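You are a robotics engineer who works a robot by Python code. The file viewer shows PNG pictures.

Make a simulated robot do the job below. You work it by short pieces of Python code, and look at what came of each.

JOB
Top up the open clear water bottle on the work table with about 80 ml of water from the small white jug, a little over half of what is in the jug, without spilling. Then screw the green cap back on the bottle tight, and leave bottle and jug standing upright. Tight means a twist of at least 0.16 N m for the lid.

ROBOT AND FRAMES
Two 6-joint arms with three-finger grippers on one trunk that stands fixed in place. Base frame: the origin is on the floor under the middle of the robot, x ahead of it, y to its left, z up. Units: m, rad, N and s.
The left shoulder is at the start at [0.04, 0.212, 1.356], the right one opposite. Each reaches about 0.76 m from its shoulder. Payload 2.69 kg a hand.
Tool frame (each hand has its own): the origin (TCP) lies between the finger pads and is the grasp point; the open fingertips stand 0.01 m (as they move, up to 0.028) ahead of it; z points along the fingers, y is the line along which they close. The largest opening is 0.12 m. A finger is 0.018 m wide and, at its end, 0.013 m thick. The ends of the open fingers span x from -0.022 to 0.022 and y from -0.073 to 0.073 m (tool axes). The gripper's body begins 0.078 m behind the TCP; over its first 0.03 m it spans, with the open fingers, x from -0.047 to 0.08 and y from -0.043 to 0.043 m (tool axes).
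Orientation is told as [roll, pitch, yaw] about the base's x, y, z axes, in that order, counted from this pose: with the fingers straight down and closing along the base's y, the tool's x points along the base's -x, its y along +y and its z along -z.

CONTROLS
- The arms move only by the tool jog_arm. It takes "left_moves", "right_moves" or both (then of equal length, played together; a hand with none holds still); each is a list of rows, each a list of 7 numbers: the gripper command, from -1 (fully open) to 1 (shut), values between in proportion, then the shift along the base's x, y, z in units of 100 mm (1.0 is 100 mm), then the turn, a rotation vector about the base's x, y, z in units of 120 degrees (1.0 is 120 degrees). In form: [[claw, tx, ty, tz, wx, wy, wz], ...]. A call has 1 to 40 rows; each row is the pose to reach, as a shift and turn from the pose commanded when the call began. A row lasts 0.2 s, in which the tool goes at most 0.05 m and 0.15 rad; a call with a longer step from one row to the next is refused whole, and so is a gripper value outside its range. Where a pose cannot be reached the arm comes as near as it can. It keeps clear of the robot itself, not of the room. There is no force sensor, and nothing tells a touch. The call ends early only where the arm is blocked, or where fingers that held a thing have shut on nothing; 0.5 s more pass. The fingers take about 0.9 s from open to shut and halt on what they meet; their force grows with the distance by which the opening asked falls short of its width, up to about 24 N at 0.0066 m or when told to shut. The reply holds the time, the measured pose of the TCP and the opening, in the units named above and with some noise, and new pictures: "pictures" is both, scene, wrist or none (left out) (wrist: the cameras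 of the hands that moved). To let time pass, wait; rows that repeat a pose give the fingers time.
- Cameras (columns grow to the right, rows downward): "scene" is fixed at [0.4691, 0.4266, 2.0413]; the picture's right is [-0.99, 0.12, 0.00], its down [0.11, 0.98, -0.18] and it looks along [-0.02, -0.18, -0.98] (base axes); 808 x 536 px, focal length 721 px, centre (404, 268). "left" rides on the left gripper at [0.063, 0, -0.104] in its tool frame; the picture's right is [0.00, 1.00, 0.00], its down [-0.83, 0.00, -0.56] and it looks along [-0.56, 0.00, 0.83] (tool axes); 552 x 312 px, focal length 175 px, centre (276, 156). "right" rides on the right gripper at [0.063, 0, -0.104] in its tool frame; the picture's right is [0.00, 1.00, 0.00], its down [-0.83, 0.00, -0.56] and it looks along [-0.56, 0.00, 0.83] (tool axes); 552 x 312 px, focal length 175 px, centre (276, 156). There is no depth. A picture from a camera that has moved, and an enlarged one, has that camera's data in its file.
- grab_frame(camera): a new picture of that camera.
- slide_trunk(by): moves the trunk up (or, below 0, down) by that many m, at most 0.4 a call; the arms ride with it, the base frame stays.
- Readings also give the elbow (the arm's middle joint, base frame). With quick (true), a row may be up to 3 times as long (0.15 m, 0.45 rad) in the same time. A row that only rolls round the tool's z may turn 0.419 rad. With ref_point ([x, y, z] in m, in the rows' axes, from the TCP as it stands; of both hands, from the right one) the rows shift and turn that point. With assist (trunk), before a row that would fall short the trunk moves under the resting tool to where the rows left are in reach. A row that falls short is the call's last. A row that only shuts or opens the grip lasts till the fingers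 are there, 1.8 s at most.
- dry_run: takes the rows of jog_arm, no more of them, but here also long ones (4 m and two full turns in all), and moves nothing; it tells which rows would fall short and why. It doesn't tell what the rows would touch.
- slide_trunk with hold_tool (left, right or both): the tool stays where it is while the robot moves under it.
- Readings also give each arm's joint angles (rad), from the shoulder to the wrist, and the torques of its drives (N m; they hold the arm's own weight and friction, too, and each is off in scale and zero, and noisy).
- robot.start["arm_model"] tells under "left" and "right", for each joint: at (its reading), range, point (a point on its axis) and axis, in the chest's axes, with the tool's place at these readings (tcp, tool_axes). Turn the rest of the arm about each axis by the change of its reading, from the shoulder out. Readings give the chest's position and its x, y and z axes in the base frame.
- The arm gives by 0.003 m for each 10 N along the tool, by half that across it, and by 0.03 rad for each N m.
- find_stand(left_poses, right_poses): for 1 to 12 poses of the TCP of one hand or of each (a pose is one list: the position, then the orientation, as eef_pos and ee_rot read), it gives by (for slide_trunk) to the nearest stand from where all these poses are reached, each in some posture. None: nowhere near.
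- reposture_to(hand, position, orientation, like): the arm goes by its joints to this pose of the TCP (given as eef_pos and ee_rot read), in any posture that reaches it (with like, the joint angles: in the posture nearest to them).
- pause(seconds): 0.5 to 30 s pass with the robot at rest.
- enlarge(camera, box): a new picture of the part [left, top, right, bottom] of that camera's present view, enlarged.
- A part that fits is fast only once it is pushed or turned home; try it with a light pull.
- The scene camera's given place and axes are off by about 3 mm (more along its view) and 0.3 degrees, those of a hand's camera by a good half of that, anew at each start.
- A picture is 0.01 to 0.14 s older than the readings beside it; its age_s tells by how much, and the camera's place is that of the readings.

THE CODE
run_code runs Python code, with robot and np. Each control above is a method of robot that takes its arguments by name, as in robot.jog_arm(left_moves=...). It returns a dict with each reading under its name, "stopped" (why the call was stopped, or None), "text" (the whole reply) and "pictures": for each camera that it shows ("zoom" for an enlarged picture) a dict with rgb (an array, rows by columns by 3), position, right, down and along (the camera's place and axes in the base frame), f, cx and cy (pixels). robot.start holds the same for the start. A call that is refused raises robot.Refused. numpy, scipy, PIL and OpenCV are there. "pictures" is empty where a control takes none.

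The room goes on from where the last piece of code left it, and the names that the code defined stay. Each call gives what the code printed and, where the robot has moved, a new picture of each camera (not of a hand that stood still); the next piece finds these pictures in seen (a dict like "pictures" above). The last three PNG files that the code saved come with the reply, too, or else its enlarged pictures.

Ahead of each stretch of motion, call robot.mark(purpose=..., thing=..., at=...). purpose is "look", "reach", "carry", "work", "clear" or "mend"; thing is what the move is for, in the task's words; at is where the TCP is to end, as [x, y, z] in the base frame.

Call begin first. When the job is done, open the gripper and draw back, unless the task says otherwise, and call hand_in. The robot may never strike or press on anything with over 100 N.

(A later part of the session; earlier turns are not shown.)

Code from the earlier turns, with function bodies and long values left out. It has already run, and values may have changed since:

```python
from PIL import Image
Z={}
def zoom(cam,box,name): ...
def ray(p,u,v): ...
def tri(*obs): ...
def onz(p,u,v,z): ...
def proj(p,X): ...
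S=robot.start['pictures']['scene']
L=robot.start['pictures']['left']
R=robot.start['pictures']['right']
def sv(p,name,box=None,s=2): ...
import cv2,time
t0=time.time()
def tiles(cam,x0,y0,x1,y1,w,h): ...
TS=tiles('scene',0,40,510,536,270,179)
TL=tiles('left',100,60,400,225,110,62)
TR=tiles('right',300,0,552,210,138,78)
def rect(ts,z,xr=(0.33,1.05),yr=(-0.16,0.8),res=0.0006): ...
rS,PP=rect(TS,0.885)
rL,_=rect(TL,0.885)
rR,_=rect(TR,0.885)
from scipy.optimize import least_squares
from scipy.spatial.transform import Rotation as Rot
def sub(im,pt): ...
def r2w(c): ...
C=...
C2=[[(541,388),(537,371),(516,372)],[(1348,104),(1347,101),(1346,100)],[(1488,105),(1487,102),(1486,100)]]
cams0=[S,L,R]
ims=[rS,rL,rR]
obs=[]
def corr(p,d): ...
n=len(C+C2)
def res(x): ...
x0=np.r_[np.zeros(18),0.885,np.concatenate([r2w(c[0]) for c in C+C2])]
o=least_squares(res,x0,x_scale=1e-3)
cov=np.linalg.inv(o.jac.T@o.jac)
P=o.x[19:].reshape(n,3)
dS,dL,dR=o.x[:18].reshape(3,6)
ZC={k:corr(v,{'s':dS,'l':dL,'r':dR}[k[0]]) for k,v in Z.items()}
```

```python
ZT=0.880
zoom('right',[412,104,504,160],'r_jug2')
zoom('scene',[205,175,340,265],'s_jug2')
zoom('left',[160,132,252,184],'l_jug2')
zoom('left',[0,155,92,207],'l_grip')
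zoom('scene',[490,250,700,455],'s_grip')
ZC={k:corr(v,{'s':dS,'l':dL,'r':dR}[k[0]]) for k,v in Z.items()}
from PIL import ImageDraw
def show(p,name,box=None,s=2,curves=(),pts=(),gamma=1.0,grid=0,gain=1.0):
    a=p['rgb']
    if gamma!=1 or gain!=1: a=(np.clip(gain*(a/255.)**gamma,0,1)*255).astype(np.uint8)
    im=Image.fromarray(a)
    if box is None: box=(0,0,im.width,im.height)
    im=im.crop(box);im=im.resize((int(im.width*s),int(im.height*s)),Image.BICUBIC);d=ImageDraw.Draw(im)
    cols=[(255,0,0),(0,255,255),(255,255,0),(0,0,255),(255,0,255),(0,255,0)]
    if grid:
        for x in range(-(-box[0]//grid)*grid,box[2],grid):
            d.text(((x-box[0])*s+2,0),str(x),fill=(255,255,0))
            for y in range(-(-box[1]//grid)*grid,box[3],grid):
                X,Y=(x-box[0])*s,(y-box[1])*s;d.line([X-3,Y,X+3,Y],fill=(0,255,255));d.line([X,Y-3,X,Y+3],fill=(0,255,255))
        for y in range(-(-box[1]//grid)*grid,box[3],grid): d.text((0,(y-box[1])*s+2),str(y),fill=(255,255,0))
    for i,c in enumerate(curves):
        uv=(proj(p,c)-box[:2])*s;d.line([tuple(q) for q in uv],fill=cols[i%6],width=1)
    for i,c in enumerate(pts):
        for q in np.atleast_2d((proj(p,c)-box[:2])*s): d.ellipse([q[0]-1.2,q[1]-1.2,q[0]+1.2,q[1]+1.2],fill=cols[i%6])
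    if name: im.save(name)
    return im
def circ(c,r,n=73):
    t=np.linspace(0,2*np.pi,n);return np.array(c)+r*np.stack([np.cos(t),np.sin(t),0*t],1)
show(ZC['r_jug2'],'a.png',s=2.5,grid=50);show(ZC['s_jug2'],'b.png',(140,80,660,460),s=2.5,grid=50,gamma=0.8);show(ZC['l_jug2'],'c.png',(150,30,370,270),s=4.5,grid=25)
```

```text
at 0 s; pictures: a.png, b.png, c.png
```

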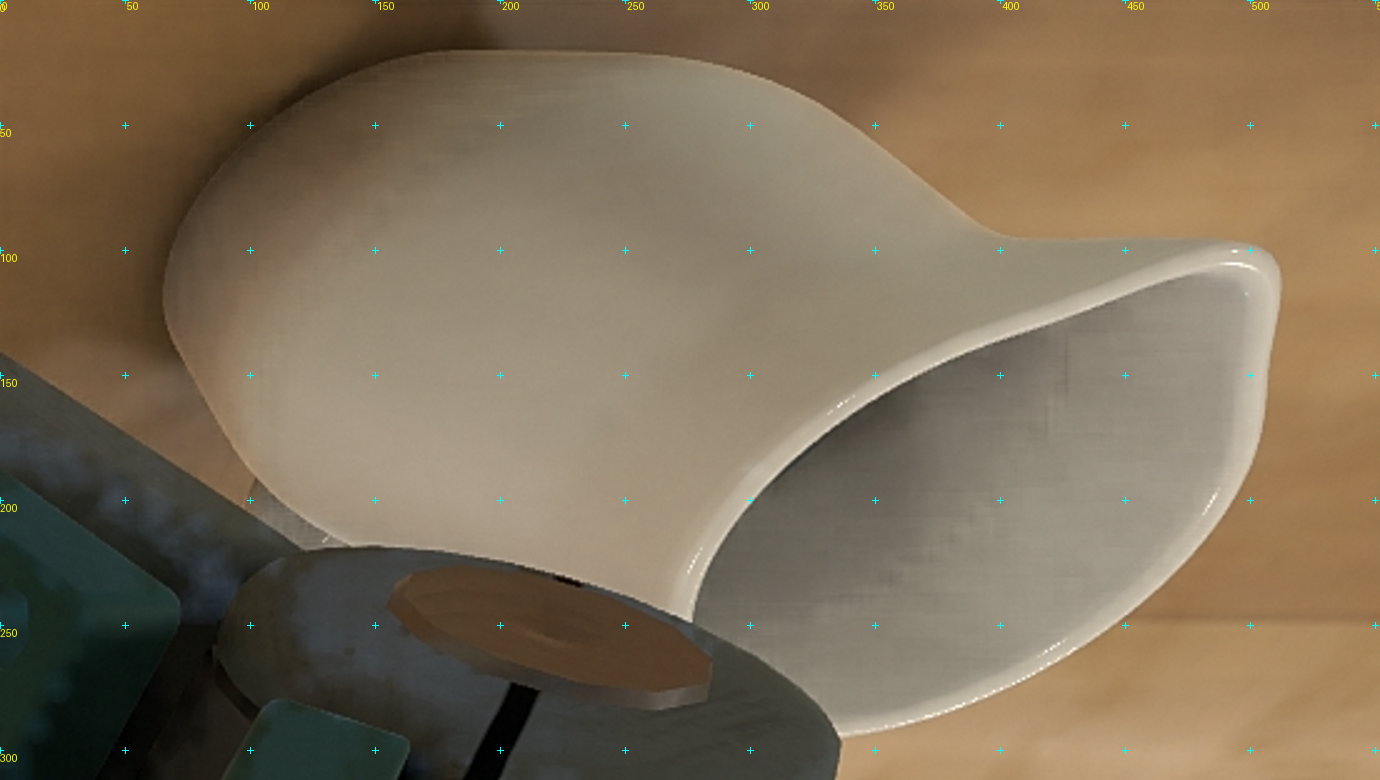

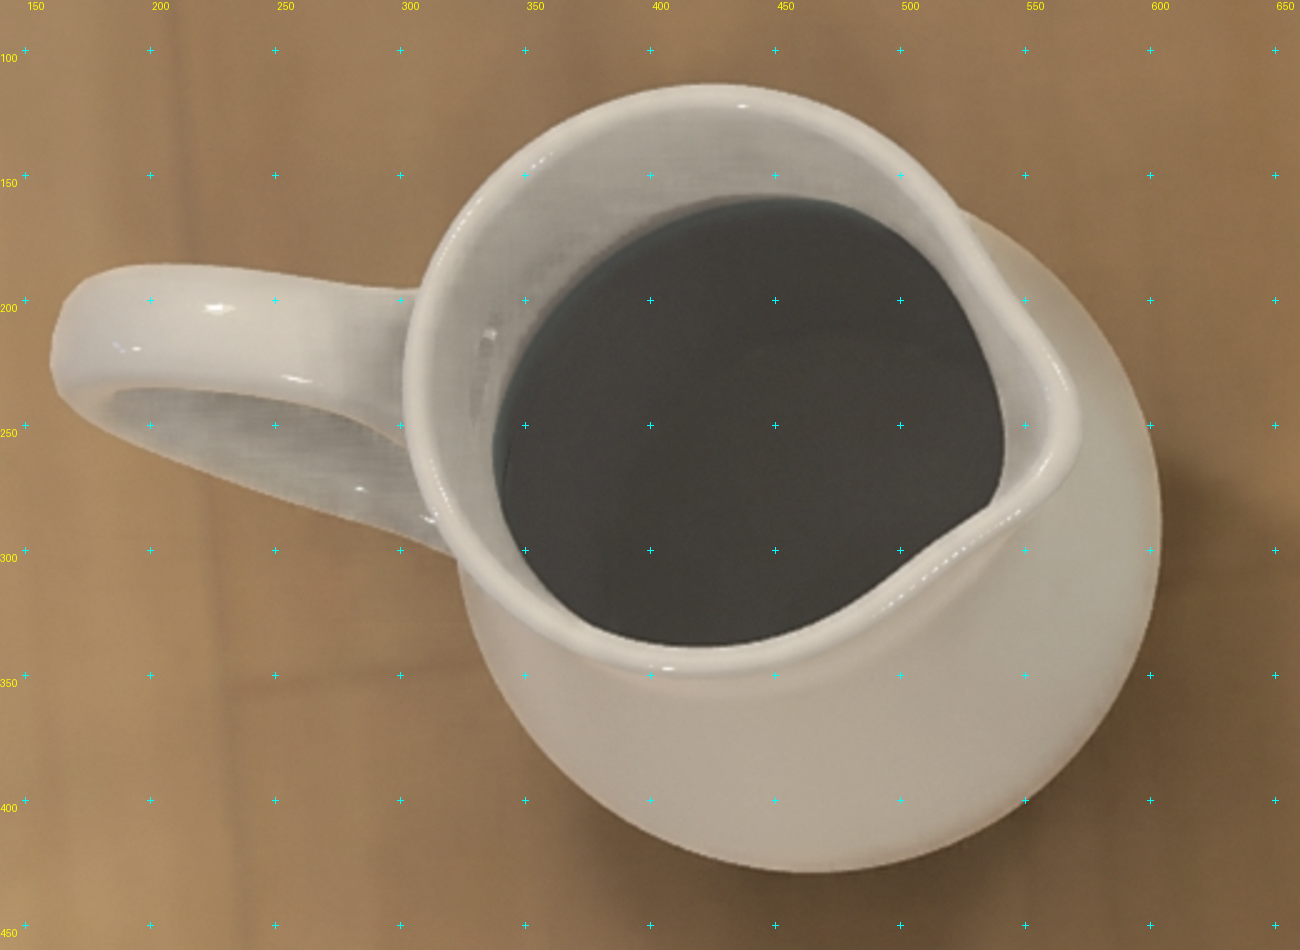

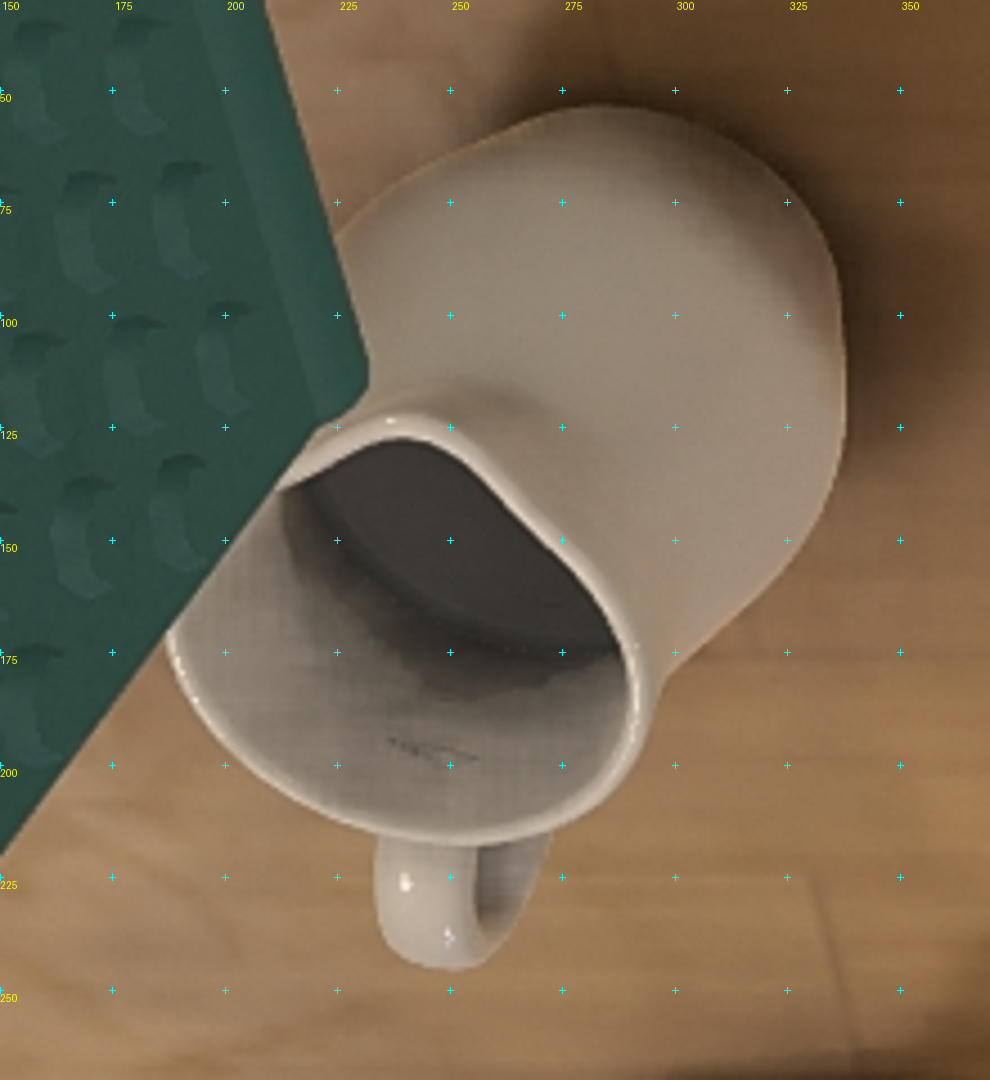

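```python
from scipy.interpolate import CubicSpline, PchipInterpolator
def conv(pts,box,s): return np.array(pts,float)/s+np.array(box[:2])
silR=conv([(163,295),(175,248),(205,190),(260,125),(330,80),(400,55),(470,50),(560,52),(650,55),(720,65),(790,90),(850,128),(900,166),(170,335),(200,392),(235,448),(280,500),(330,533)],(0,0),2.5)
silR2=conv([(950,207),(1000,235),(1060,239),(1130,239),(1200,240)],(0,0),2.5)
silS=conv([(985,222),(1050,275),(1110,350),(1150,440),(1162,520),(1148,620),(1105,715),(1030,797),(930,853),(820,873),(700,857),(600,808),(520,725),(472,630)],(140,80),2.5)
silL=conv([(345,228),(400,186),(470,146),(540,116),(600,105),(680,117),(750,155),(810,215),(838,280),(846,370),(840,460),(815,522),(770,580),(720,627),(680,662)],(150,30),4.5)
rimR=conv([(683,605),(700,555),(750,490),(840,410),(950,352),(1060,311),(1160,272),(1230,253),(1265,280),(1260,350),(1252,430),(1220,500),(1150,582),(1050,650),(950,697),(860,724)],(0,0),2.5)
rimS=conv([(715,97),(800,110),(880,155),(945,220),(1000,295),(1048,360),(1068,420),(1040,485),(970,535),(880,608),(790,648),(700,661),(600,645),(510,592),(445,510),(415,400),(432,295),(490,198),(560,141),(640,107)],(140,80),2.5)
rimL=conv([(290,474),(345,446),(400,426),(460,447),(520,505),(590,580),(630,650),(635,725),(595,795),(520,832),(440,838),(340,815),(250,762),(195,700),(172,645)],(150,30),4.5)
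def rays(p,uv): 
    return p['position'],np.array([ray(p,*q)[1] for q in uv])
UK=np.array([0,0.012,0.026,0.04,0.055,0.07,0.085,0.1])
def jr(x,u,ph):
    cs=CubicSpline(UK,x[8:16],bc_type='natural')
    d=(ph-x[3]+np.pi)%(2*np.pi)-np.pi
    return cs(np.clip(u,0,0.11))+x[4]*np.exp(-(d/x[5])**2)*np.clip((u-x[6])/(x[2]-x[6]),0,2)**x[7]
def silres(x,o,D,zt=ZT):
    u=np.linspace(0.002,x[2],160);t=(zt+u[None]-o[2])/D[:,2:3]
    X=o[0]+t*D[:,0:1]-x[0];Y=o[1]+t*D[:,1:2]-x[1]
    return (np.hypot(X,Y)-jr(x,u[None],np.arctan2(Y,X))).min(1)
def rimres(x,o,D,zt=ZT):
    u=np.full(len(D),x[2])
    for _ in range(4):
        t=(zt+u-o[2])/D[:,2];X=o[0]+t*D[:,0]-x[0];Y=o[1]+t*D[:,1]-x[1];ph=np.arctan2(Y,X)
        d=(ph-x[3]+np.pi)%(2*np.pi)-np.pi;u=x[2]+x[16]*np.exp(-(d/x[5])**2)
    return np.hypot(X,Y)-(jr(x,np.full(len(D),x[2]),ph)-0.0016)
V=[('r_jug2',np.r_[silR,silR2],rimR),('s_jug2',silS,rimS),('l_jug2',silL,rimL)]
def res(x):
    r=[]
    for k,s_,m in V:
        r+=list(silres(x,*rays(ZC[k],s_))/0.0003)+list(rimres(x,*rays(ZC[k],m))/0.0003)
    r+=list(np.diff(x[8:16],2)/0.005)+[(x[7]-1.8)/0.5]
    return np.array(r)
x0=np.r_[0.633,0.135,0.1,np.radians(163),0.009,0.35,0.07,1.8,[0.029,0.034,0.037,0.037,0.033,0.028,0.027,0.03],0]
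o=least_squares(res,x0,x_scale=np.abs(x0)*0.05+1e-3);JX=o.x
print(o.cost,JX,np.degrees(JX[3]));print(o.fun.round(1))
def jugcurves(x):
    cv=[]
    ph=np.linspace(0,2*np.pi,120)
    for u in [0.002,0.02,0.04,0.06,0.08,x[2]]:
        r=jr(x,np.full_like(ph,u),ph);cv.append(np.stack([x[0]+r*np.cos(ph),x[1]+r*np.sin(ph),ZT+u+0*ph],1))
    return cv
show(ZC['r_jug2'],'a.png',s=2,curves=jugcurves(JX))
uu=np.arange(0,0.101,0.005);print(np.c_[uu,jr(JX,uu,0),jr(JX,uu,JX[3])])
# water line seen by left camera
wl=conv([(310,495),(350,565),(420,620),(500,650),(580,657)],(150,30),4.5)
o_,D=rays(ZC['l_jug2'],wl)
for u in np.arange(0.035,0.065,0.0025):
    t=(ZT+u-o_[2])/D[:,2];print(round(u,4),np.hypot(o_[0]+t*D[:,0]-JX[0],o_[1]+t*D[:,1]-JX[1])-jr(JX,u,0))
show(ZC['l_grip'],'b.png',s=2,gamma=0.7);show(ZC['s_grip'],'c.png',s=1.5,grid=50)
```

```text
91.30511907186329 [0.6333 0.1348 0.0993 2.8617 0.008  0.3324 0.0768 0.8624 0.0277 0.0311 0.0359 0.0372 0.0343 0.0308 0.0304 0.0312 0.0002] 163.96324424625126
[-1.1 -2.3 -1.3  2.4  2.2  1.5  0.9  0.3 -0.1  0.8  0.5 -0.5  0.1 -1.1  0.3 -1.5 -0.8 -1.2  0.7 -0.1 -0.5  0.6  1.3 -0.4  1.  -0.   0.9 -0.7  0.4
  1.3  2.3 -0.3  1.5  2.2  1.   0.2 -3.8 -4.9 -3.1 -0.2 -1.3 -1.1 -0.2  0.2 -0.2 -0.1  0.   0.6  0.9  1.7  2.3  1.4  0.9  0.2 -0.2 -2.2 -2.2 -0.2
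 -0.5 -1.1 -0.2 -0.1  1.5 -0.  -0.4 -0.1 -0.1  0.3  0.9  0.5  0.4  0.1  0.2 -0.8 -2.6 -0.4 -0.5  0.   0.4 -0.9 -0.4  0.3  0.3  0.6  0.3 -0.6  0.2
 -0.6 -0.7 -1.6 -1.  -1.   0.1 -1.7 -1.4 -0.9  0.5  0.9  1.2  1.9  2.6  3.1  2.8  0.3 -0.7 -0.9 -0.1  0.6  0.3 -1.9]
[[0.     0.0277 0.0277]
 [0.005  0.029  0.029 ]
 [0.01   0.0305 0.0305]
 [0.015  0.0322 0.0322]
 [0.02   0.034  0.034 ]
 [0.025  0.0356 0.0356]
 [0.03   0.0368 0.0368]
 [0.035  0.0373 0.0373]
 [0.04   0.0372 0.0372]
 [0.045  0.0366 0.0366]
 [0.05   0.0355 0.0355]
 [0.055  0.0343 0.0343]
 [0.06   0.0329 0.0329]
 [0.065  0.0317 0.0317]
 [0.07   0.0308 0.0308]
 [0.075  0.0304 0.0304]
 [0.08   0.0302 0.0317]
 [0.085  0.0304 0.0337]
 [0.09   0.0306 0.0356]
 [0.095  0.0309 0.0375]
 [0.1    0.0312 0.0394]]
0.035 [0.0076 0.0114 0.0127 0.0119 0.0096]
0.0375 [0.0057 0.0092 0.0105 0.0097 0.0076]
0.04 [0.0039 0.0072 0.0084 0.0077 0.0057]
0.0425 [0.0023 0.0054 0.0065 0.0058 0.004 ]
0.045 [0.0009 0.0037 0.0046 0.004  0.0025]
0.0475 [-0.0004  0.0021  0.0029  0.0024  0.0011]
0.05 [-0.0015  0.0006  0.0013  0.0008 -0.0002]
0.0525 [-0.0025 -0.0008 -0.0003 -0.0006 -0.0014]
0.055 [-0.0035 -0.0022 -0.0018 -0.0021 -0.0025]
0.0575 [-0.0043 -0.0035 -0.0033 -0.0035 -0.0036]
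0.06 [-0.0051 -0.0049 -0.0049 -0.0049 -0.0046]
0.0625 [-0.0059 -0.0062 -0.0065 -0.0064 -0.0056]
at 0 s; pictures: a.png, b.png, c.png
```

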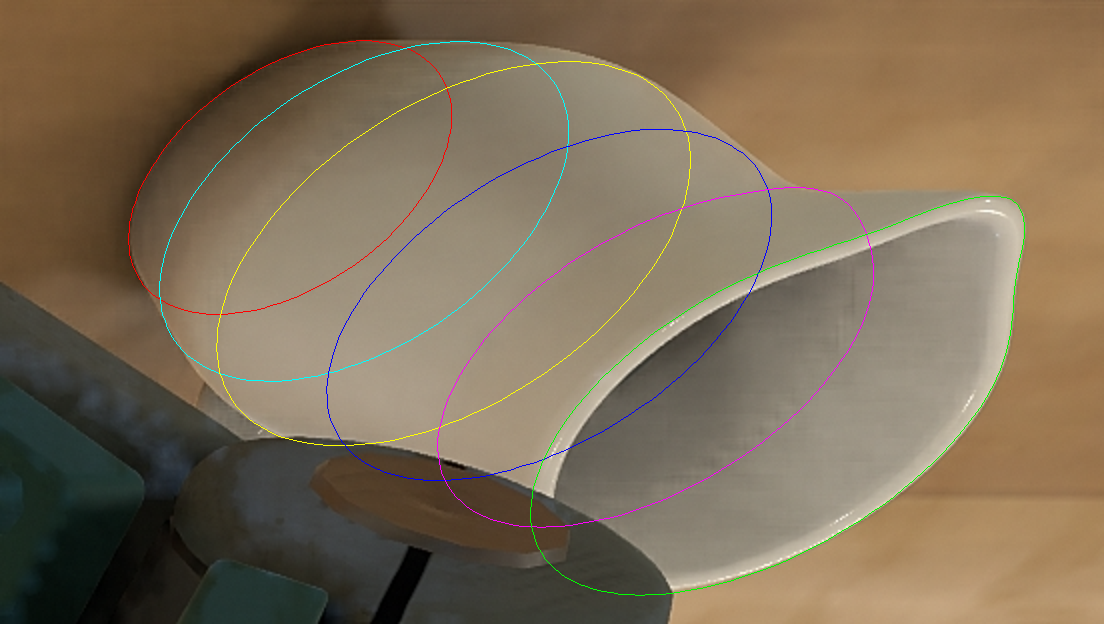

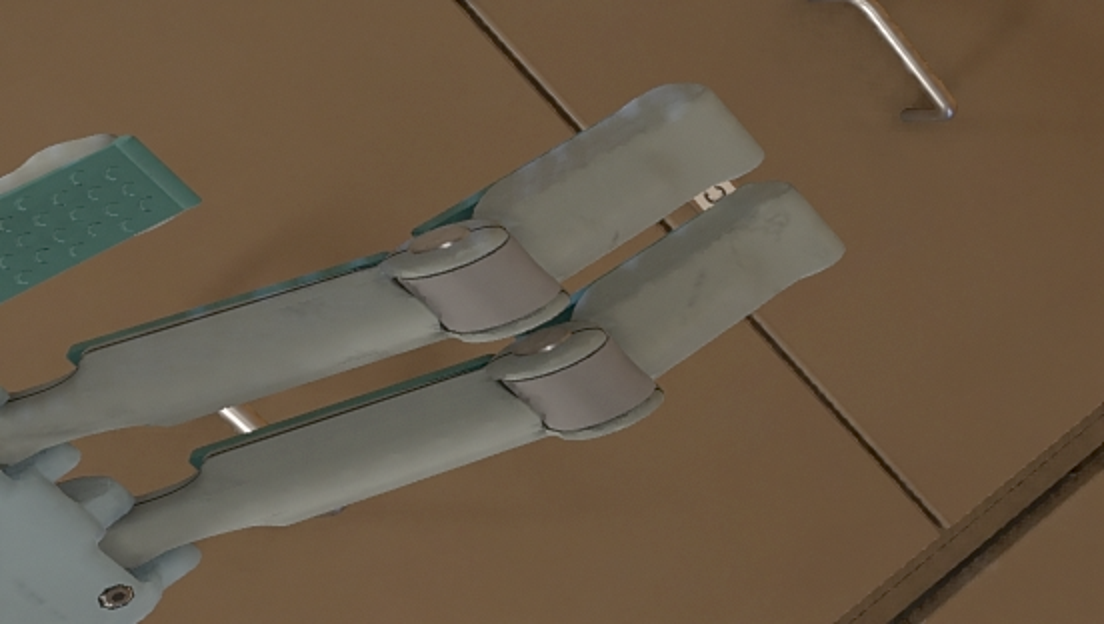

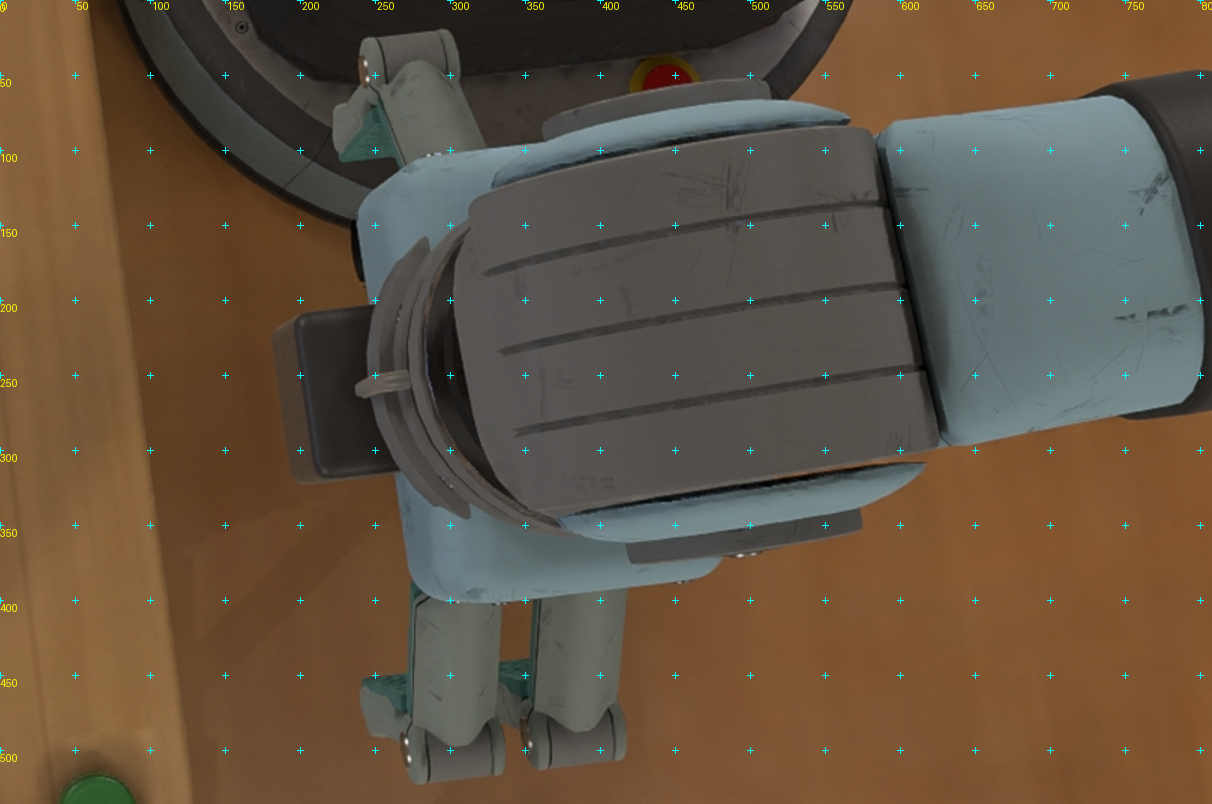

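```python
AM=robot.start['arm_model'];IDX=[0,1,3,4,5,6]
def rotm(ax,a):
    ax=np.array(ax,float);ax/=np.linalg.norm(ax);K=np.array([[0,-ax[2],ax[1]],[ax[2],0,-ax[0]],[-ax[1],ax[0],0]])
    return np.eye(3)+np.sin(a)*K+(1-np.cos(a))*K@K
def ortho(M):
    U,_,Vt=np.linalg.svd(M);return U@Vt
def fk(side,q,hz,full=False):
    m=AM[side];Rm=np.eye(3);t=np.zeros(3);pts=[];axs=[]
    for k,i in enumerate(IDX):
        p=np.array(m['point'][i]);pts.append(Rm@p+t+[0,0,hz]);axs.append(Rm@np.array(m['axis'][i]))
        Ri=rotm(m['axis'][i],q[k]-m['at'][i]);t=t+Rm@(p-Ri@p);Rm=Rm@Ri
    P=Rm@np.array(m['tcp'])+t+[0,0,hz];T=Rm@TA[side]
    return (P,T,np.array(pts),np.array(axs)) if full else (P,T)
TA={s:ortho(np.array(AM[s]['tool_axes']).T) for s in AM}
LIM=np.array(AM['left']['range'])[IDX]
def ik1(side,P,T,hz,q0,it=60):
    q=np.array(q0,float)
    for _ in range(it):
        p,t,pts,axs=fk(side,q,hz,True)
        e=np.r_[P-p,0.2*Rot.from_matrix(T@t.T).as_rotvec()]
        if np.linalg.norm(e)<1e-5: break
        J=np.r_[np.cross(axs,p-pts).T,0.2*axs.T]
        dq=np.linalg.solve(J.T@J+1e-5*np.eye(6),J.T@e);dq*=min(1,0.5/np.abs(dq).max())
        q=np.clip(q+dq,LIM[:,0],LIM[:,1])
    return q,np.linalg.norm(e)
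def ikall(side,P,T,hz):
    out=[]
    for a in [(1.0,0.2,1.2),(-0.3,2.3,1.2)]:
        for w in [(0,-1,0),(0,1,0),(2,1,-2),(-2,1,2),(2,-1,-2),(-2,-1,2),(2,-1,0),(-2,-1,0),(2,1,0),(-2,1,0)]:
            q,e=ik1(side,P,T,hz,a+w,25)
            if e<1e-4 and not any(np.abs(q-o).max()<0.02 for o in out): out.append(q)
    return out
R0=np.diag([-1.,1,-1])
def rpy2T(r): return Rot.from_euler('xyz',r).as_matrix()@R0
def T2rpy(T): return Rot.from_matrix(T@R0.T).as_euler('xyz')
def tool(az,pitch,roll=0):
    # fingers toward azimuth az, pitched down by pitch (deg); roll 0: camera up
    a,p=np.radians([az,pitch]);z=np.array([np.cos(a)*np.cos(p),np.sin(a)*np.cos(p),-np.sin(p)]);x=np.array([np.cos(a)*np.sin(p),np.sin(a)*np.sin(p),np.cos(p)])
    return np.stack([x,np.cross(z,x),z],1)@rotm([0,0,1],np.radians(roll))
print(fk('right',np.zeros(6),0,True)[2]);print(fk('left',np.zeros(6),0,True))
JC=np.array([JX[0],JX[1],ZT])
for pitch in (10,20,30,45):
  for az in (35,40,45,50,55,60,65,70):
    T=tool(az,pitch);P=JC+[0,0,0.037]-T[:,2]*0.008
    print(pitch,az,[ (hz,[q.round(2).tolist() for q in ikall('right',P,T,hz)]) for hz in (1.05,1.15)])
zk=1.3797+0.045
for uv in [(270,22),(305,519),(385,510),(243,45),(305,40),(272,497),(417,485)]: print(onz(ZC['s_grip'],*uv,zk)-[0.336,0.4032,0])
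for uv in [(245,135),(280,385),(480,378),(300,102)]: print('body',onz(ZC['s_grip'],*uv,1.3797+0.11)-[0.336,0.4032,0])
```

```text
[[ 0.0397 -0.1476  0.0001]
 [ 0.0397 -0.2122  0.0001]
 [ 0.0675 -0.2123 -0.2931]
 [ 0.0398 -0.2123 -0.3695]
 [ 0.0398 -0.2122 -0.5319]
 [ 0.0397 -0.2123 -0.5869]]
(array([ 0.0399,  0.212 , -0.7523]), array([[-1.    , -0.0001,  0.0001],
       [-0.0001,  1.    ,  0.    ],
       [-0.0001,  0.    , -1.    ]]), array([[ 0.0397,  0.1472,  0.0001],
       [ 0.0397,  0.2119,  0.0001],
       [ 0.0675,  0.2119, -0.293 ],
       [ 0.0399,  0.212 , -0.3694],
       [ 0.0399,  0.212 , -0.5319],
       [ 0.0399,  0.212 , -0.5869]]), array([[ 0.    , -1.    , -0.0001],
       [ 1.    , -0.    ,  0.0002],
       [ 0.    , -1.    , -0.0001],
       [-0.0001, -0.0001,  1.    ],
       [ 0.0001, -1.    , -0.    ],
       [-0.0001, -0.    ,  1.    ]]))
10 35 [(1.05, []), (1.15, [])]
10 40 [(1.05, []), (1.15, [])]
10 45 [(1.05, []), (1.15, [])]
10 50 [(1.05, []), (1.15, [[0.83, -0.36, 0.7, 1.04, -0.62, 1.81], [0.83, -0.36, 0.7, -2.11, 0.62, -1.33]])]
10 55 [(1.05, [[0.93, -0.36, 0.93, 0.81, -0.87, 2.16], [0.93, -0.36, 0.93, -2.33, 0.87, -0.98]]), (1.15, [[0.93, -0.32, 0.51, 1.22, -0.68, 1.63], [0.93, -0.32, 0.52, -1.92, 0.68, -1.51]])]
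10 60 [(1.05, [[1.01, -0.32, 0.79, 0.96, -0.91, 2.04], [1.01, -0.32, 0.79, -2.18, 0.91, -1.11]]), (1.15, [])]
10 65 [(1.05, [[1.13, -0.28, 0.56, 1.13, -0.94, 1.86], [1.12, -0.28, 0.56, -2.01, 0.94, -1.28]]), (1.15, [])]
10 70 [(1.05, []), (1.15, [])]
20 35 [(1.05, []), (1.15, [])]
20 40 [(1.05, []), (1.15, [])]
20 45 [(1.05, []), (1.15, [])]
20 50 [(1.05, []), (1.15, [[0.88, -0.39, 0.76, 0.65, -0.74, 2.17], [0.87, -0.39, 0.77, -2.49, 0.74, -0.97]])]
20 55 [(1.05, [[1.02, -0.38, 0.9, 0.6, -1.01, 2.34], [1.02, -0.38, 0.9, -2.54, 1.01, -0.8]]), (1.15, [[0.96, -0.35, 0.62, 0.82, -0.77, 2.01], [0.96, -0.35, 0.62, -2.32, 0.77, -1.13]])]
20 60 [(1.05, [[1.1, -0.34, 0.76, 0.75, -1.02, 2.22], [1.1, -0.34, 0.76, -2.4, 1.02, -0.92]]), (1.15, [])]
20 65 [(1.05, [[1.22, -0.3, 0.53, 0.91, -1.01, 2.05], [1.21, -0.3, 0.53, -2.23, 1.01, -1.09]]), (1.15, [])]
20 70 [(1.05, []), (1.15, [])]
30 35 [(1.05, []), (1.15, [])]
30 40 [(1.05, []), (1.15, [])]
30 45 [(1.05, []), (1.15, [])]
30 50 [(1.05, []), (1.15, [])]
30 55 [(1.05, [[1.16, -0.39, 0.76, 0.47, -1.1, 2.45], [1.16, -0.39, 0.76, -2.67, 1.1, -0.69]]), (1.15, [[1.07, -0.37, 0.53, 0.59, -0.85, 2.22], [1.07, -0.37, 0.53, -2.55, 0.85, -0.92]])]
30 60 [(1.05, [[1.25, -0.35, 0.59, 0.61, -1.08, 2.32], [1.25, -0.35, 0.59, -2.53, 1.08, -0.82]]), (1.15, [])]
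30 65 [(1.05, []), (1.15, [])]
30 70 [(1.05, []), (1.15, [])]
45 35 [(1.05, []), (1.15, [])]
45 40 [(1.05, []), (1.15, [])]
45 45 [(1.05, []), (1.15, [])]
45 50 [(1.05, []), (1.15, [])]
45 55 [(1.05, []), (1.15, [])]
45 60 [(1.05, []), (1.15, [])]
45 65 [(1.05, []), (1.15, [])]
45 70 [(1.05, []), (1.15, [])]
[ 0.0008 -0.0786  1.4247]
[0.014  0.0817 1.4247]
[-0.0117  0.0819  1.4247]
[ 0.0108 -0.072   1.4247]
[-0.0098 -0.0712  1.4247]
[0.0234 0.0737 1.4247]
[-0.023   0.0755  1.4247]
body [ 0.0273 -0.0352  1.4897]
body [0.028  0.0377 1.4897]
body [-0.0294  0.0425  1.4897]
body [ 0.0097 -0.043   1.4897]
at 0 s; pictures: none, as the robot has not moved
```

```python
zoom('left',[270,56,362,108],'l_cap')
zoom('scene',[400,412,535,502],'s_cap')
ZC={k:corr(v,{'s':dS,'l':dL,'r':dR}[k[0]]) for k,v in Z.items()}
BC=np.array([0.4862,0.4877,ZT])
cv=[circ(BC+[0,0,u],r) for u,r in [(0.002,0.03),(0.05,0.032),(0.10,0.032),(0.14,0.032),(0.193,0.0168),(0.209,0.0135)]]
a=show(ZC['l_bot2'],None,(150,0,400,312),3,curves=cv,gamma=0.8);b=show(ZC['l_bot2'],None,(150,0,400,312),3,gamma=1.3,gain=1.8)
def cat(ims,name,vert=False):
    if vert: o=Image.new('RGB',(max(i.width for i in ims),sum(i.height for i in ims)))
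    else: o=Image.new('RGB',(sum(i.width for i in ims),max(i.height for i in ims)))
    p=0
    for i in ims: o.paste(i,(0,p) if vert else (p,0));p+=i.height if vert else i.width
    o.save(name)
cat([a,b],'a.png')
a=show(ZC['l_cap'],None,(225,100,325,200),7,grid=20,gamma=0.7);b=show(ZC['s_cap'],None,(310,190,470,350),4.375,grid=20,gamma=0.7)
cat([a,b],'b.png')
for nm,uv in [('base',(255,37)),('label bottom',(290,138)),('label top',(325,241)),('grey',(345,306)),('r1',(270,77)),('r2',(275,97))]:
    o_,d=ray(ZC['l_bot2'],150+uv[0]/3,uv[1]/3)
    us=np.linspace(-0.01,0.2,2000);P=o_+d*((ZT+us-o_[2])/d[2])[:,None];r=np.linalg.norm(P[:,:2]-BC[:2],axis=1)
    print(nm,us[r<0.032].max())
for z,uv1,uv2 in [(1.02,(143.5,275),(388.5,265)),(1.073,(195,289),(330,289)),(1.089,(215,293),(309,293)),(1.089,(209.5,293),(316,293)),(0.892,(566,361),(676,361))]:
    print(np.linalg.norm(onz(ZC['s_bot'],*uv1,z)-onz(ZC['s_bot'],*uv2,z)))
print('mug',tri((corr(S,dS),339,312),(corr(L,dL),241.5,140.5)))
```

```text
base 0.004182091045522763
label bottom 0.059964982491245634
label top 0.10860430215107555
grey 0.1357078539269635
r1 0.027398699349674843
r2 0.038429214607303655
0.06310485414608442
0.03291456671214366
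0.022535432111395044
0.025532147687325174
0.03172488631198434
mug (array([0.5531, 0.2916, 0.9748]), [0.002627390602894612, 0.002627390602894706])
at 0 s; pictures: a.png, b.png
```

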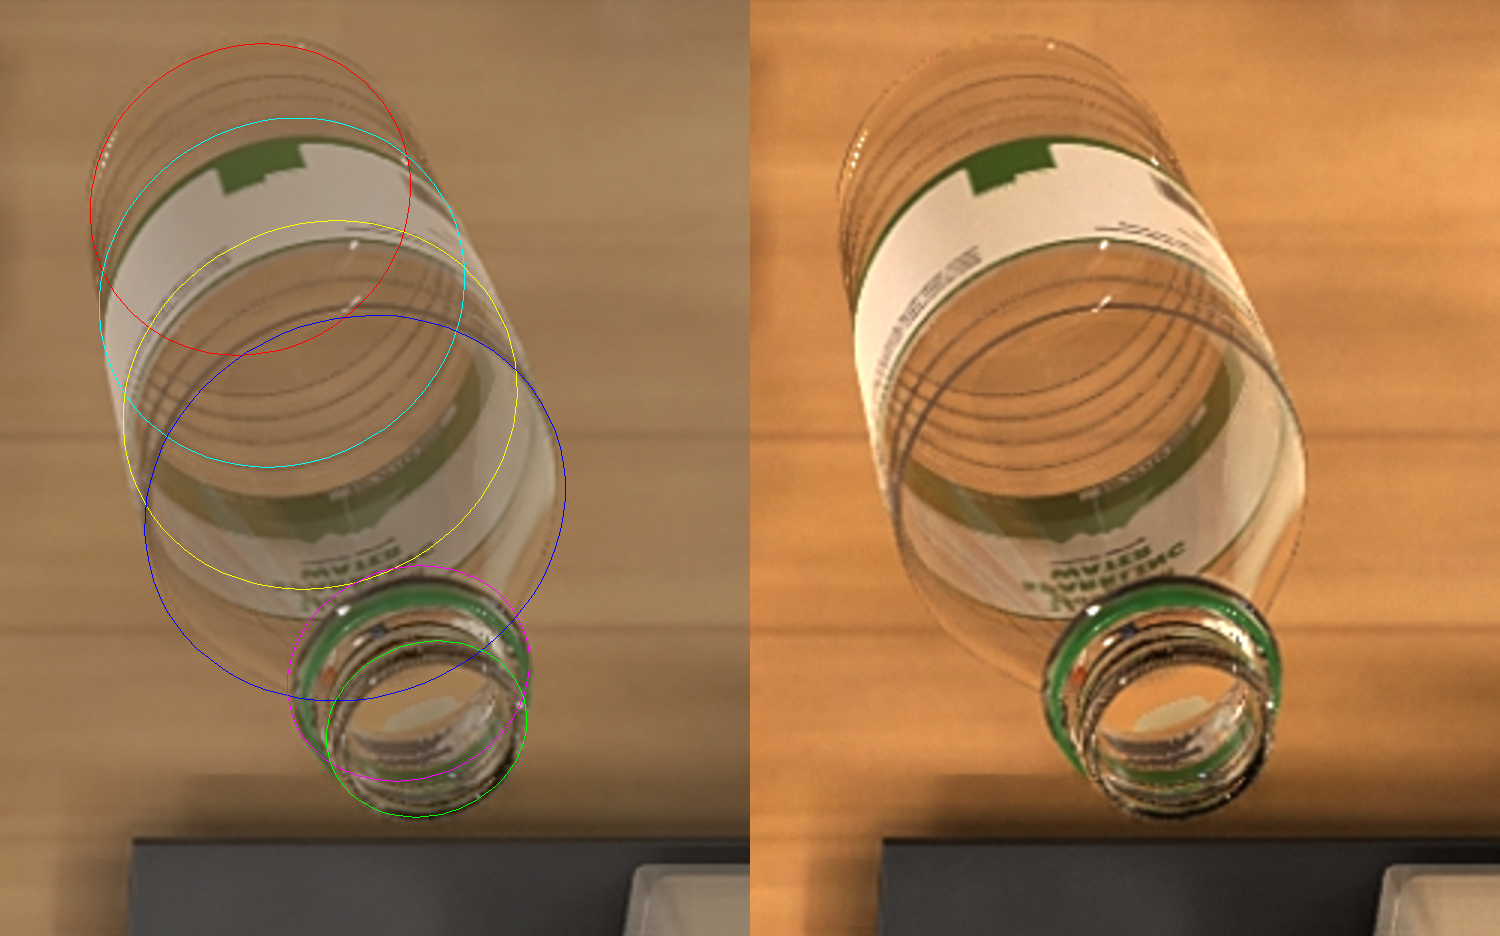

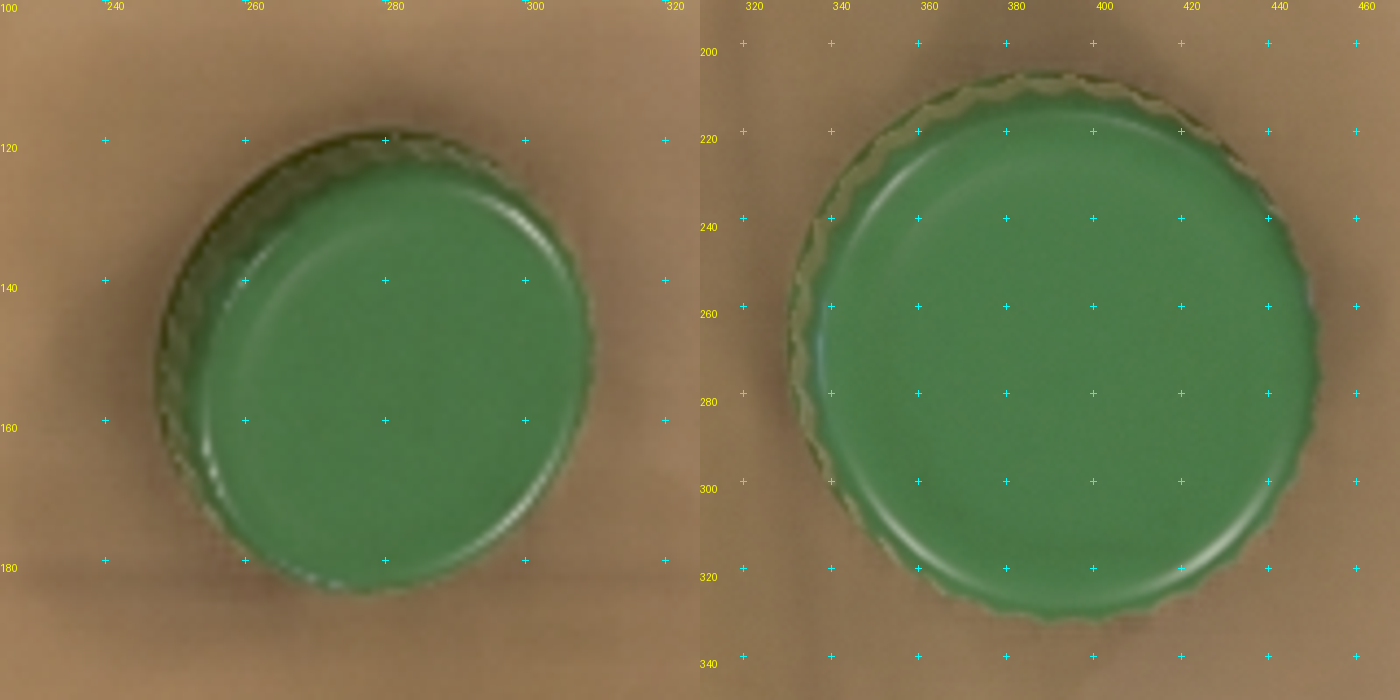

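```python
sd=np.array([np.cos(JX[3]),np.sin(JX[3]),0]);nd=np.cross([0,0,1],sd)
def onplane(p,u,v,p0,n):
    o,d=ray(p,u,v);return o+d*((p0-o)@n)/(d@n)
for k,uv,off in [('r_jug2',(103,192),0.005),('r_jug2',(99,205),0.005),('s_jug2',(323,302),-0.0065),('s_jug2',(250,278),-0.0062),('s_jug2',(180,251),-0.0062),('s_jug2',(215,235),-0.0062),('s_jug2',(205,185),0.0062),('s_jug2',(290,195),0.0062),('l_jug2',(272,216),-0.0062)]:
    X=onplane(ZC[k],*uv,JC+nd*off,nd)-JC;print(k,uv,round(X@sd,4),round(X[2],4))
for az in (42,44,45,46,48):
    T=tool(az,15);P=JC+[0,0,0.036]-T[:,2]*0.014
    for hz in (1.16,1.18,1.20,1.21,1.22):
        out=[]
        for dP in (np.zeros(3),-T[:,2]*0.07,np.array([0,0,0.02])):
            q,e=ik1('right',P+dP,T,hz,[0.9,-0.36,0.6,-2.1,0.7,-1.3]);out.append((q.round(2).tolist() if e<1e-4 else round(e,4)))
        print(az,hz,out)
for az in (-20,0,20):
  for pt in (0,15):
    T=tool(az,pt);P=BC+[0,0,0.115]
    print(az,pt,[q.round(2).tolist() for q in ikall('left',P,T,1.2)],'|',[q.round(2).tolist() for q in ikall('left',P-0.07*T[:,2],T,1.2)])
g=robot.grab_frame(camera='right');print(g['text'],{a:b for a,b in g['pictures']['right'].items() if a!='rgb'})
```

```text
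r_jug2 (103, 192) -0.036 0.0228
r_jug2 (99, 205) -0.0406 0.0253
s_jug2 (323, 302) -0.0406 0.0213
s_jug2 (250, 278) -0.0576 0.0364
s_jug2 (180, 251) -0.0719 0.057
s_jug2 (215, 235) -0.0563 0.084
s_jug2 (205, 185) -0.0612 0.0851
s_jug2 (290, 195) -0.038 0.0892
l_jug2 (272, 216) -0.0673 0.0519
42 1.16 [np.float64(0.0252), np.float64(0.0244), np.float64(0.0341)]
42 1.18 [np.float64(0.0156), np.float64(0.0156), np.float64(0.0252)]
42 1.2 [np.float64(0.005), np.float64(0.0062), np.float64(0.0156)]
42 1.21 [[0.76, -0.4, 0.64, -2.22, 0.42, -1.3], np.float64(0.0013), np.float64(0.0104)]
42 1.22 [[0.79, -0.39, 0.55, -2.07, 0.39, -1.44], [0.43, -0.4, 1.27, -2.52, 0.74, -1.02], np.float64(0.005)]
44 1.16 [np.float64(0.0127), np.float64(0.0074), np.float64(0.0213)]
44 1.18 [np.float64(0.0033), [0.47, -0.4, 1.37, -2.58, 0.87, -0.92], np.float64(0.0127)]
44 1.2 [[0.77, -0.39, 0.67, -2.25, 0.49, -1.26], [0.46, -0.38, 1.31, -2.53, 0.82, -0.98], np.float64(0.0033)]
44 1.21 [[0.79, -0.38, 0.59, -2.14, 0.45, -1.36], [0.45, -0.38, 1.28, -2.5, 0.79, -1.01], [0.75, -0.4, 0.74, -2.33, 0.52, -1.17]]
44 1.22 [[0.82, -0.38, 0.49, -1.99, 0.42, -1.52], [0.45, -0.37, 1.24, -2.47, 0.76, -1.05], [0.77, -0.39, 0.67, -2.25, 0.49, -1.26]]
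45 1.16 [np.float64(0.0065), [0.5, -0.4, 1.41, -2.6, 0.94, -0.87], np.float64(0.015)]
45 1.18 [[0.76, -0.4, 0.78, -2.36, 0.56, -1.13], [0.48, -0.39, 1.36, -2.56, 0.88, -0.93], np.float64(0.0065)]
45 1.2 [[0.78, -0.38, 0.65, -2.21, 0.5, -1.29], [0.47, -0.37, 1.3, -2.5, 0.83, -0.99], [0.76, -0.4, 0.78, -2.36, 0.56, -1.13]]
45 1.21 [[0.8, -0.38, 0.57, -2.1, 0.47, -1.4], [0.47, -0.36, 1.27, -2.47, 0.8, -1.03], [0.77, -0.39, 0.72, -2.3, 0.53, -1.2]]
45 1.22 [[0.84, -0.37, 0.45, -1.94, 0.43, -1.57], [0.47, -0.36, 1.23, -2.44, 0.78, -1.07], [0.78, -0.38, 0.65, -2.21, 0.5, -1.29]]
46 1.16 [np.float64(0.0003), [0.51, -0.38, 1.4, -2.58, 0.95, -0.89], np.float64(0.0087)]
46 1.18 [[0.77, -0.39, 0.76, -2.33, 0.58, -1.16], [0.5, -0.37, 1.35, -2.53, 0.9, -0.94], np.float64(0.0003)]
46 1.2 [[0.8, -0.38, 0.63, -2.17, 0.51, -1.32], [0.48, -0.36, 1.28, -2.47, 0.84, -1.01], [0.77, -0.39, 0.76, -2.33, 0.58, -1.16]]
46 1.21 [[0.82, -0.37, 0.54, -2.06, 0.48, -1.44], [0.48, -0.35, 1.25, -2.44, 0.81, -1.04], [0.78, -0.38, 0.7, -2.26, 0.55, -1.23]]
46 1.22 [[0.87, -0.36, 0.41, -1.88, 0.45, -1.62], [0.48, -0.34, 1.21, -2.41, 0.79, -1.08], [0.8, -0.38, 0.63, -2.17, 0.51, -1.32]]
48 1.16 [[0.79, -0.38, 0.82, -2.37, 0.66, -1.1], [0.54, -0.36, 1.37, -2.52, 0.97, -0.91], [0.79, -0.4, 0.9, -2.45, 0.71, -1.0]]
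48 1.18 [[0.8, -0.37, 0.71, -2.26, 0.6, -1.22], [0.52, -0.34, 1.31, -2.47, 0.92, -0.97], [0.79, -0.38, 0.82, -2.37, 0.66, -1.1]]
48 1.2 [[0.83, -0.36, 0.57, -2.1, 0.54, -1.39], [0.51, -0.33, 1.25, -2.42, 0.86, -1.04], [0.8, -0.37, 0.71, -2.26, 0.6, -1.22]]
48 1.21 [[0.87, -0.35, 0.46, -1.96, 0.5, -1.53], [0.51, -0.33, 1.22, -2.39, 0.84, -1.07], [0.81, -0.37, 0.65, -2.19, 0.57, -1.29]]
48 1.22 [np.float64(0.0003), [0.51, -0.32, 1.18, -2.36, 0.81, -1.11], [0.83, -0.36, 0.57, -2.1, 0.54, -1.39]]
-20 0 [[-0.0, 1.04, 1.2, -0.27, 0.7, -1.87]] | [[-0.48, 1.3, 1.28, -2.69, -0.84, 0.82], [-0.48, 1.3, 1.28, 0.45, 0.84, -2.32]]
-20 15 [[-0.06, 1.2, 1.35, 2.52, -0.56, 1.73], [-0.06, 1.2, 1.35, -0.62, 0.56, -1.41], [-1.03, 1.94, 1.35, 1.26, 0.85, -2.59], [-1.03, 1.94, 1.35, -1.88, -0.85, 0.55]] | []
0 0 [[-0.23, 1.08, 1.6, -1.93, -0.22, -0.14]] | []
0 15 [[-0.32, 1.33, 1.72, -0.36, -0.15, -1.45], [-0.32, 1.33, 1.72, 2.78, 0.15, 1.69], [-0.81, 1.81, 1.72, -1.11, -0.61, -0.26]] | []
20 0 [[-0.14, 0.87, 1.82, -0.69, -0.54, -1.6], [-0.14, 0.87, 1.82, 2.46, 0.54, 1.54]] | [[-0.5, 1.06, 2.08, -0.87, -0.82, -1.28], [-0.5, 1.06, 2.08, 2.27, 0.82, 1.86]]
20 15 [[-0.11, 1.04, 1.93, -0.05, -0.73, -2.0], [-0.97, 2.1, 1.93, -0.41, -1.08, -0.49]] | []
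taken {'position': array([ 0.4886, -0.2111,  1.2403]), 'right': array([-0.0042,  1.    ,  0.0003]), 'down': array([0.8311, 0.0033, 0.5561]), 'along': array([ 0.5561,  0.0027, -0.8311]), 'f': 175.3, 'cx': 276.0, 'cy': 156.0, 'age_s': 0.116}
at 0 s; pictures: none, as the robot has not moved
```

```python
from scipy.spatial.transform import Slerp
def ease(t): t=np.clip(t,0,1);return t*t*(3-2*t)
def slerp(T0,T1,s): return Rot.from_rotvec(Rot.from_matrix(T1@T0.T).as_rotvec()*s).as_matrix()@T0
def bez(pts,s):
    p=[np.array(a,float) for a in pts]
    while len(p)>1: p=[a*(1-s)+b*s for a,b in zip(p,p[1:])]
    return p[0]
def track(side,path,hz,q0,verbose=False):
    q=np.array(q0,float);Q=[];E=[]
    for P,T in path:
        q,e=ik1(side,P,T,hz,q);Q.append(q);E.append(e)
        if verbose: print(P.round(3),q.round(2),'err %.4f'%e,'elbow',fk(side,q,hz,True)[2][2].round(3))
    return np.array(Q),np.array(E)
BP=np.array([0.425,0.12,ZT])
for az0 in (15,25):
  for pt in (0,10):
    for az1 in (-60,-80):
        G=BC+[0,0,0.115];path=[(G-0.06*tool(az0,pt)[:,2]+[0,0,0.04],tool(az0,pt))]
        path+=[(bez([G,G+[-0.02,-0.02,0.05],BP+[0,0.1,0.165],BP+[0,0,0.115]],s),tool(az0+(az1-az0)*s,pt)) for s in np.linspace(0,1,15)]
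        Q,E=track('left',path,1.21,[-0.4,1.0,2.0,-0.7,-0.8,-1.4])
        print(az0,pt,az1,E.max().round(4),Q[0].round(2),Q[1].round(2),Q[-1].round(2),'min q5',np.abs(Q[:,4]).min().round(2),'step',np.abs(np.diff(Q[1:],axis=0)).max(0).round(2))
# jug interior model
g=0.001
xs,ys,us=np.meshgrid(np.arange(-0.04,0.04,g)+g/2,np.arange(-0.04,0.04,g)+g/2,np.arange(0.005,0.1,g)+g/2,indexing='ij')
ins=np.hypot(xs,ys)<jr(JX,us,np.arctan2(ys,xs)+JX[3])-0.0033
sI,uI=xs[ins],us[ins]
print('cap',ins.sum()/1000,[(u,(uI<u).sum()/1000) for u in (0.045,0.05,0.055,0.06)])
for th in range(40,92,4):
    t=np.radians(th);print(th,((-sI*np.sin(t)+uI*np.cos(t))<(-0.0372*np.sin(t)+0.1005*np.cos(t))).sum()/1000,end=' | ')
```

```text
15 0 -60 0.3453 [-0.7   1.47  2.08 -0.9  -0.98 -0.87] [-0.18  0.91  1.75 -0.83 -0.41 -1.41] [-0.04  0.53  1.38 -2.86 -1.15  1.35] min q5 0.15 step [0.08 0.12 0.12 0.75 0.2  0.75]
15 0 -80 0.3919 [-0.7   1.47  2.08 -0.9  -0.98 -0.87] [-0.18  0.91  1.75 -0.83 -0.41 -1.41] [ 0.15  0.54  1.01 -2.86 -1.68  1.24] min q5 0.31 step [0.1  0.12 0.13 0.37 0.21 0.4 ]
15 10 -60 0.1967 [-0.71  1.54  2.3  -0.95 -0.79 -0.61] [-1.1   2.11  1.84 -0.62 -1.16 -0.34] [-1.15  2.57  1.99 -1.44 -1.27 -0.13] min q5 0.43 step [0.2  0.21 0.06 0.19 0.26 0.16]
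15 10 -80 0.4136 [-0.71  1.54  2.3  -0.95 -0.79 -0.61] [-1.1   2.11  1.84 -0.62 -1.16 -0.34] [ 0.14  0.64  1.09 -2.86 -1.64  1.31] min q5 0.07 step [0.32 0.33 0.13 0.53 0.42 0.73]
25 0 -60 0.0 [-0.36  1.03  2.16 -0.67 -0.93 -1.54] [-0.1   0.77  1.81 -0.7  -0.6  -1.7 ] [ 0.05  0.41  1.87 -1.37  0.96 -1.17] min q5 0.09 step [0.08 0.12 0.09 0.98 0.19 1.04]
25 0 -80 0.3919 [-0.36  1.03  2.16 -0.67 -0.93 -1.54] [-0.1   0.77  1.81 -0.7  -0.6  -1.7 ] [ 0.15  0.54  1.01 -2.86 -1.68  1.24] min q5 0.28 step [0.1  0.14 0.14 0.6  0.25 0.61]
25 10 -60 0.2077 [-0.41  1.34  2.26 -0.33 -1.09 -1.46] [-0.08  0.86  1.9  -0.28 -0.75 -1.97] [ 0.1   0.44  1.98  1.53 -1.05 -3.  ] min q5 0.16 step [0.14 0.2  0.08 1.32 0.21 1.35]
25 10 -80 0.4136 [-0.41  1.34  2.26 -0.33 -1.09 -1.46] [-0.08  0.86  1.9  -0.28 -0.75 -1.97] [ 0.14  0.64  1.09 -2.86 -1.64  1.31] min q5 0.25 step [0.41 0.45 0.18 1.03 0.58 1.52]
cap 268.364 [(0.045, np.float64(124.016)), (0.05, np.float64(140.884)), (0.055, np.float64(156.596)), (0.06, np.float64(171.024))]
40 191.816 | 44 177.16 | 48 160.004 | 52 140.432 | 56 118.94 | 60 95.954 | 64 73.822 | 68 53.72 | 72 35.924 | 76 21.022 | 80 9.132 | 84 1.686 | 88 0.0 |
at 0 s; pictures: none, as the robot has not moved
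```

```python
qL0=np.array(AM['left']['at'])[IDX];qR0=np.array(AM['right']['at'])[IDX]
HZ=1.21
TLg=tool(-22,0);GL=BC+[0,0,0.115]-0.002*TLg[:,2]
PreL=GL-0.055*TLg[:,2]+[0,0,0.025]
q,e=ik1('left',PreL,TLg,HZ,[-0.3,1.2,1.2,0.3,0.8,-2.2]);print(q,e);qPreL=q
for s in np.linspace(0,1,11):
    P,T,pts,_=fk('left',qL0+(q-qL0)*s,1.356,True);print(P.round(3),T[:,2].round(2),pts[2].round(2))
path=[(bez([GL,GL+[-0.02,-0.02,0.05],BP+[0,0.2,0.165],BP+[0,0,0.115]],s),tool(-22+(-70+22)*s,0)) for s in np.linspace(0,1,11)]
track('left',[(PreL,TLg)]+path,HZ,q,True);
print(robot.find_stand(left_poses=[list(PreL)+list(T2rpy(TLg)),list(GL)+list(T2rpy(TLg))],right_poses=[list(JC+[0,0,0.036]-tool(45,15)[:,2]*0.014)+list(T2rpy(tool(45,15)))]*2)['text'])
```

```text
[-0.374   1.2938  1.2496  0.3078  0.8286 -2.1886] 7.072723866386719e-08
[0.336 0.403 1.379] [ 0.  0. -1.] [0.1  0.38 1.59]
[0.385 0.465 1.357] [ 0.22  0.11 -0.97] [0.1  0.41 1.57]
[0.427 0.522 1.342] [ 0.41  0.21 -0.89] [0.1  0.43 1.54]
[0.462 0.57  1.332] [ 0.58  0.29 -0.76] [0.1  0.45 1.51]
[0.487 0.607 1.324] [ 0.72  0.33 -0.61] [0.1  0.47 1.48]
[0.503 0.628 1.315] [ 0.83  0.33 -0.45] [0.09 0.49 1.45]
[0.509 0.634 1.301] [ 0.92  0.27 -0.3 ] [0.08 0.5  1.41]
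[0.506 0.623 1.279] [ 0.97  0.16 -0.17] [0.07 0.5  1.37]
[0.494 0.597 1.249] [ 1.    0.01 -0.08] [0.06 0.5  1.34]
[0.47  0.558 1.211] [ 0.98 -0.18 -0.02] [0.05 0.5  1.3 ]
[0.433 0.509 1.166] [ 0.93 -0.37  0.  ] [0.04 0.49 1.27]
[0.433 0.509 1.02 ] [-0.37  1.29  1.25  0.31  0.83 -2.19] err 0.0000 elbow [0.036 0.494 1.125]
[0.484 0.488 0.995] [ 0.05  1.01  1.11 -0.34  0.8  -1.84] err 0.0000 elbow [0.076 0.46  1.055]
[0.478 0.479 1.008] [ 0.06  1.04  1.11 -0.36  0.88 -1.8 ] err 0.0000 elbow [0.076 0.464 1.063]
[0.47  0.462 1.019] [ 0.05  1.06  1.14 -0.37  0.94 -1.77] err 0.0000 elbow [0.074 0.468 1.069]
[0.463 0.438 1.026] [ 0.02  1.08  1.21 -0.37  0.97 -1.75] err 0.0000 elbow [0.071 0.471 1.073]
[0.455 0.408 1.031] [-0.    1.09  1.3  -0.37  0.97 -1.73] err 0.0000 elbow [0.067 0.472 1.074]
[0.447 0.372 1.032] [-0.02  1.08  1.4  -0.41  0.96 -1.7 ] err 0.0000 elbow [0.064 0.47  1.07 ]
[0.44  0.33  1.031] [-0.02  1.03  1.5  -0.5   0.95 -1.64] err 0.0000 elbow [0.065 0.463 1.058]
[0.434 0.284 1.026] [ 0.01  0.93  1.59 -0.66  0.95 -1.54] err 0.0000 elbow [0.07  0.448 1.036]
[0.429 0.233 1.019] [ 0.06  0.8   1.67 -0.85  0.99 -1.42] err 0.0000 elbow [0.08  0.421 1.007]
[0.426 0.178 1.008] [ 0.12  0.62  1.71 -1.07  1.07 -1.31] err 0.0000 elbow [0.096 0.381 0.976]
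[0.425 0.12  0.995] [ 0.17  0.41  1.7  -1.27  1.19 -1.25] err 0.0000 elbow [0.113 0.329 0.95 ]
solution.py:74: UserWarning: Gimbal lock detected. Setting third angle to zero since it is not possible to uniquely determine all angles.
by: None
at 0 s; pictures: scene
```

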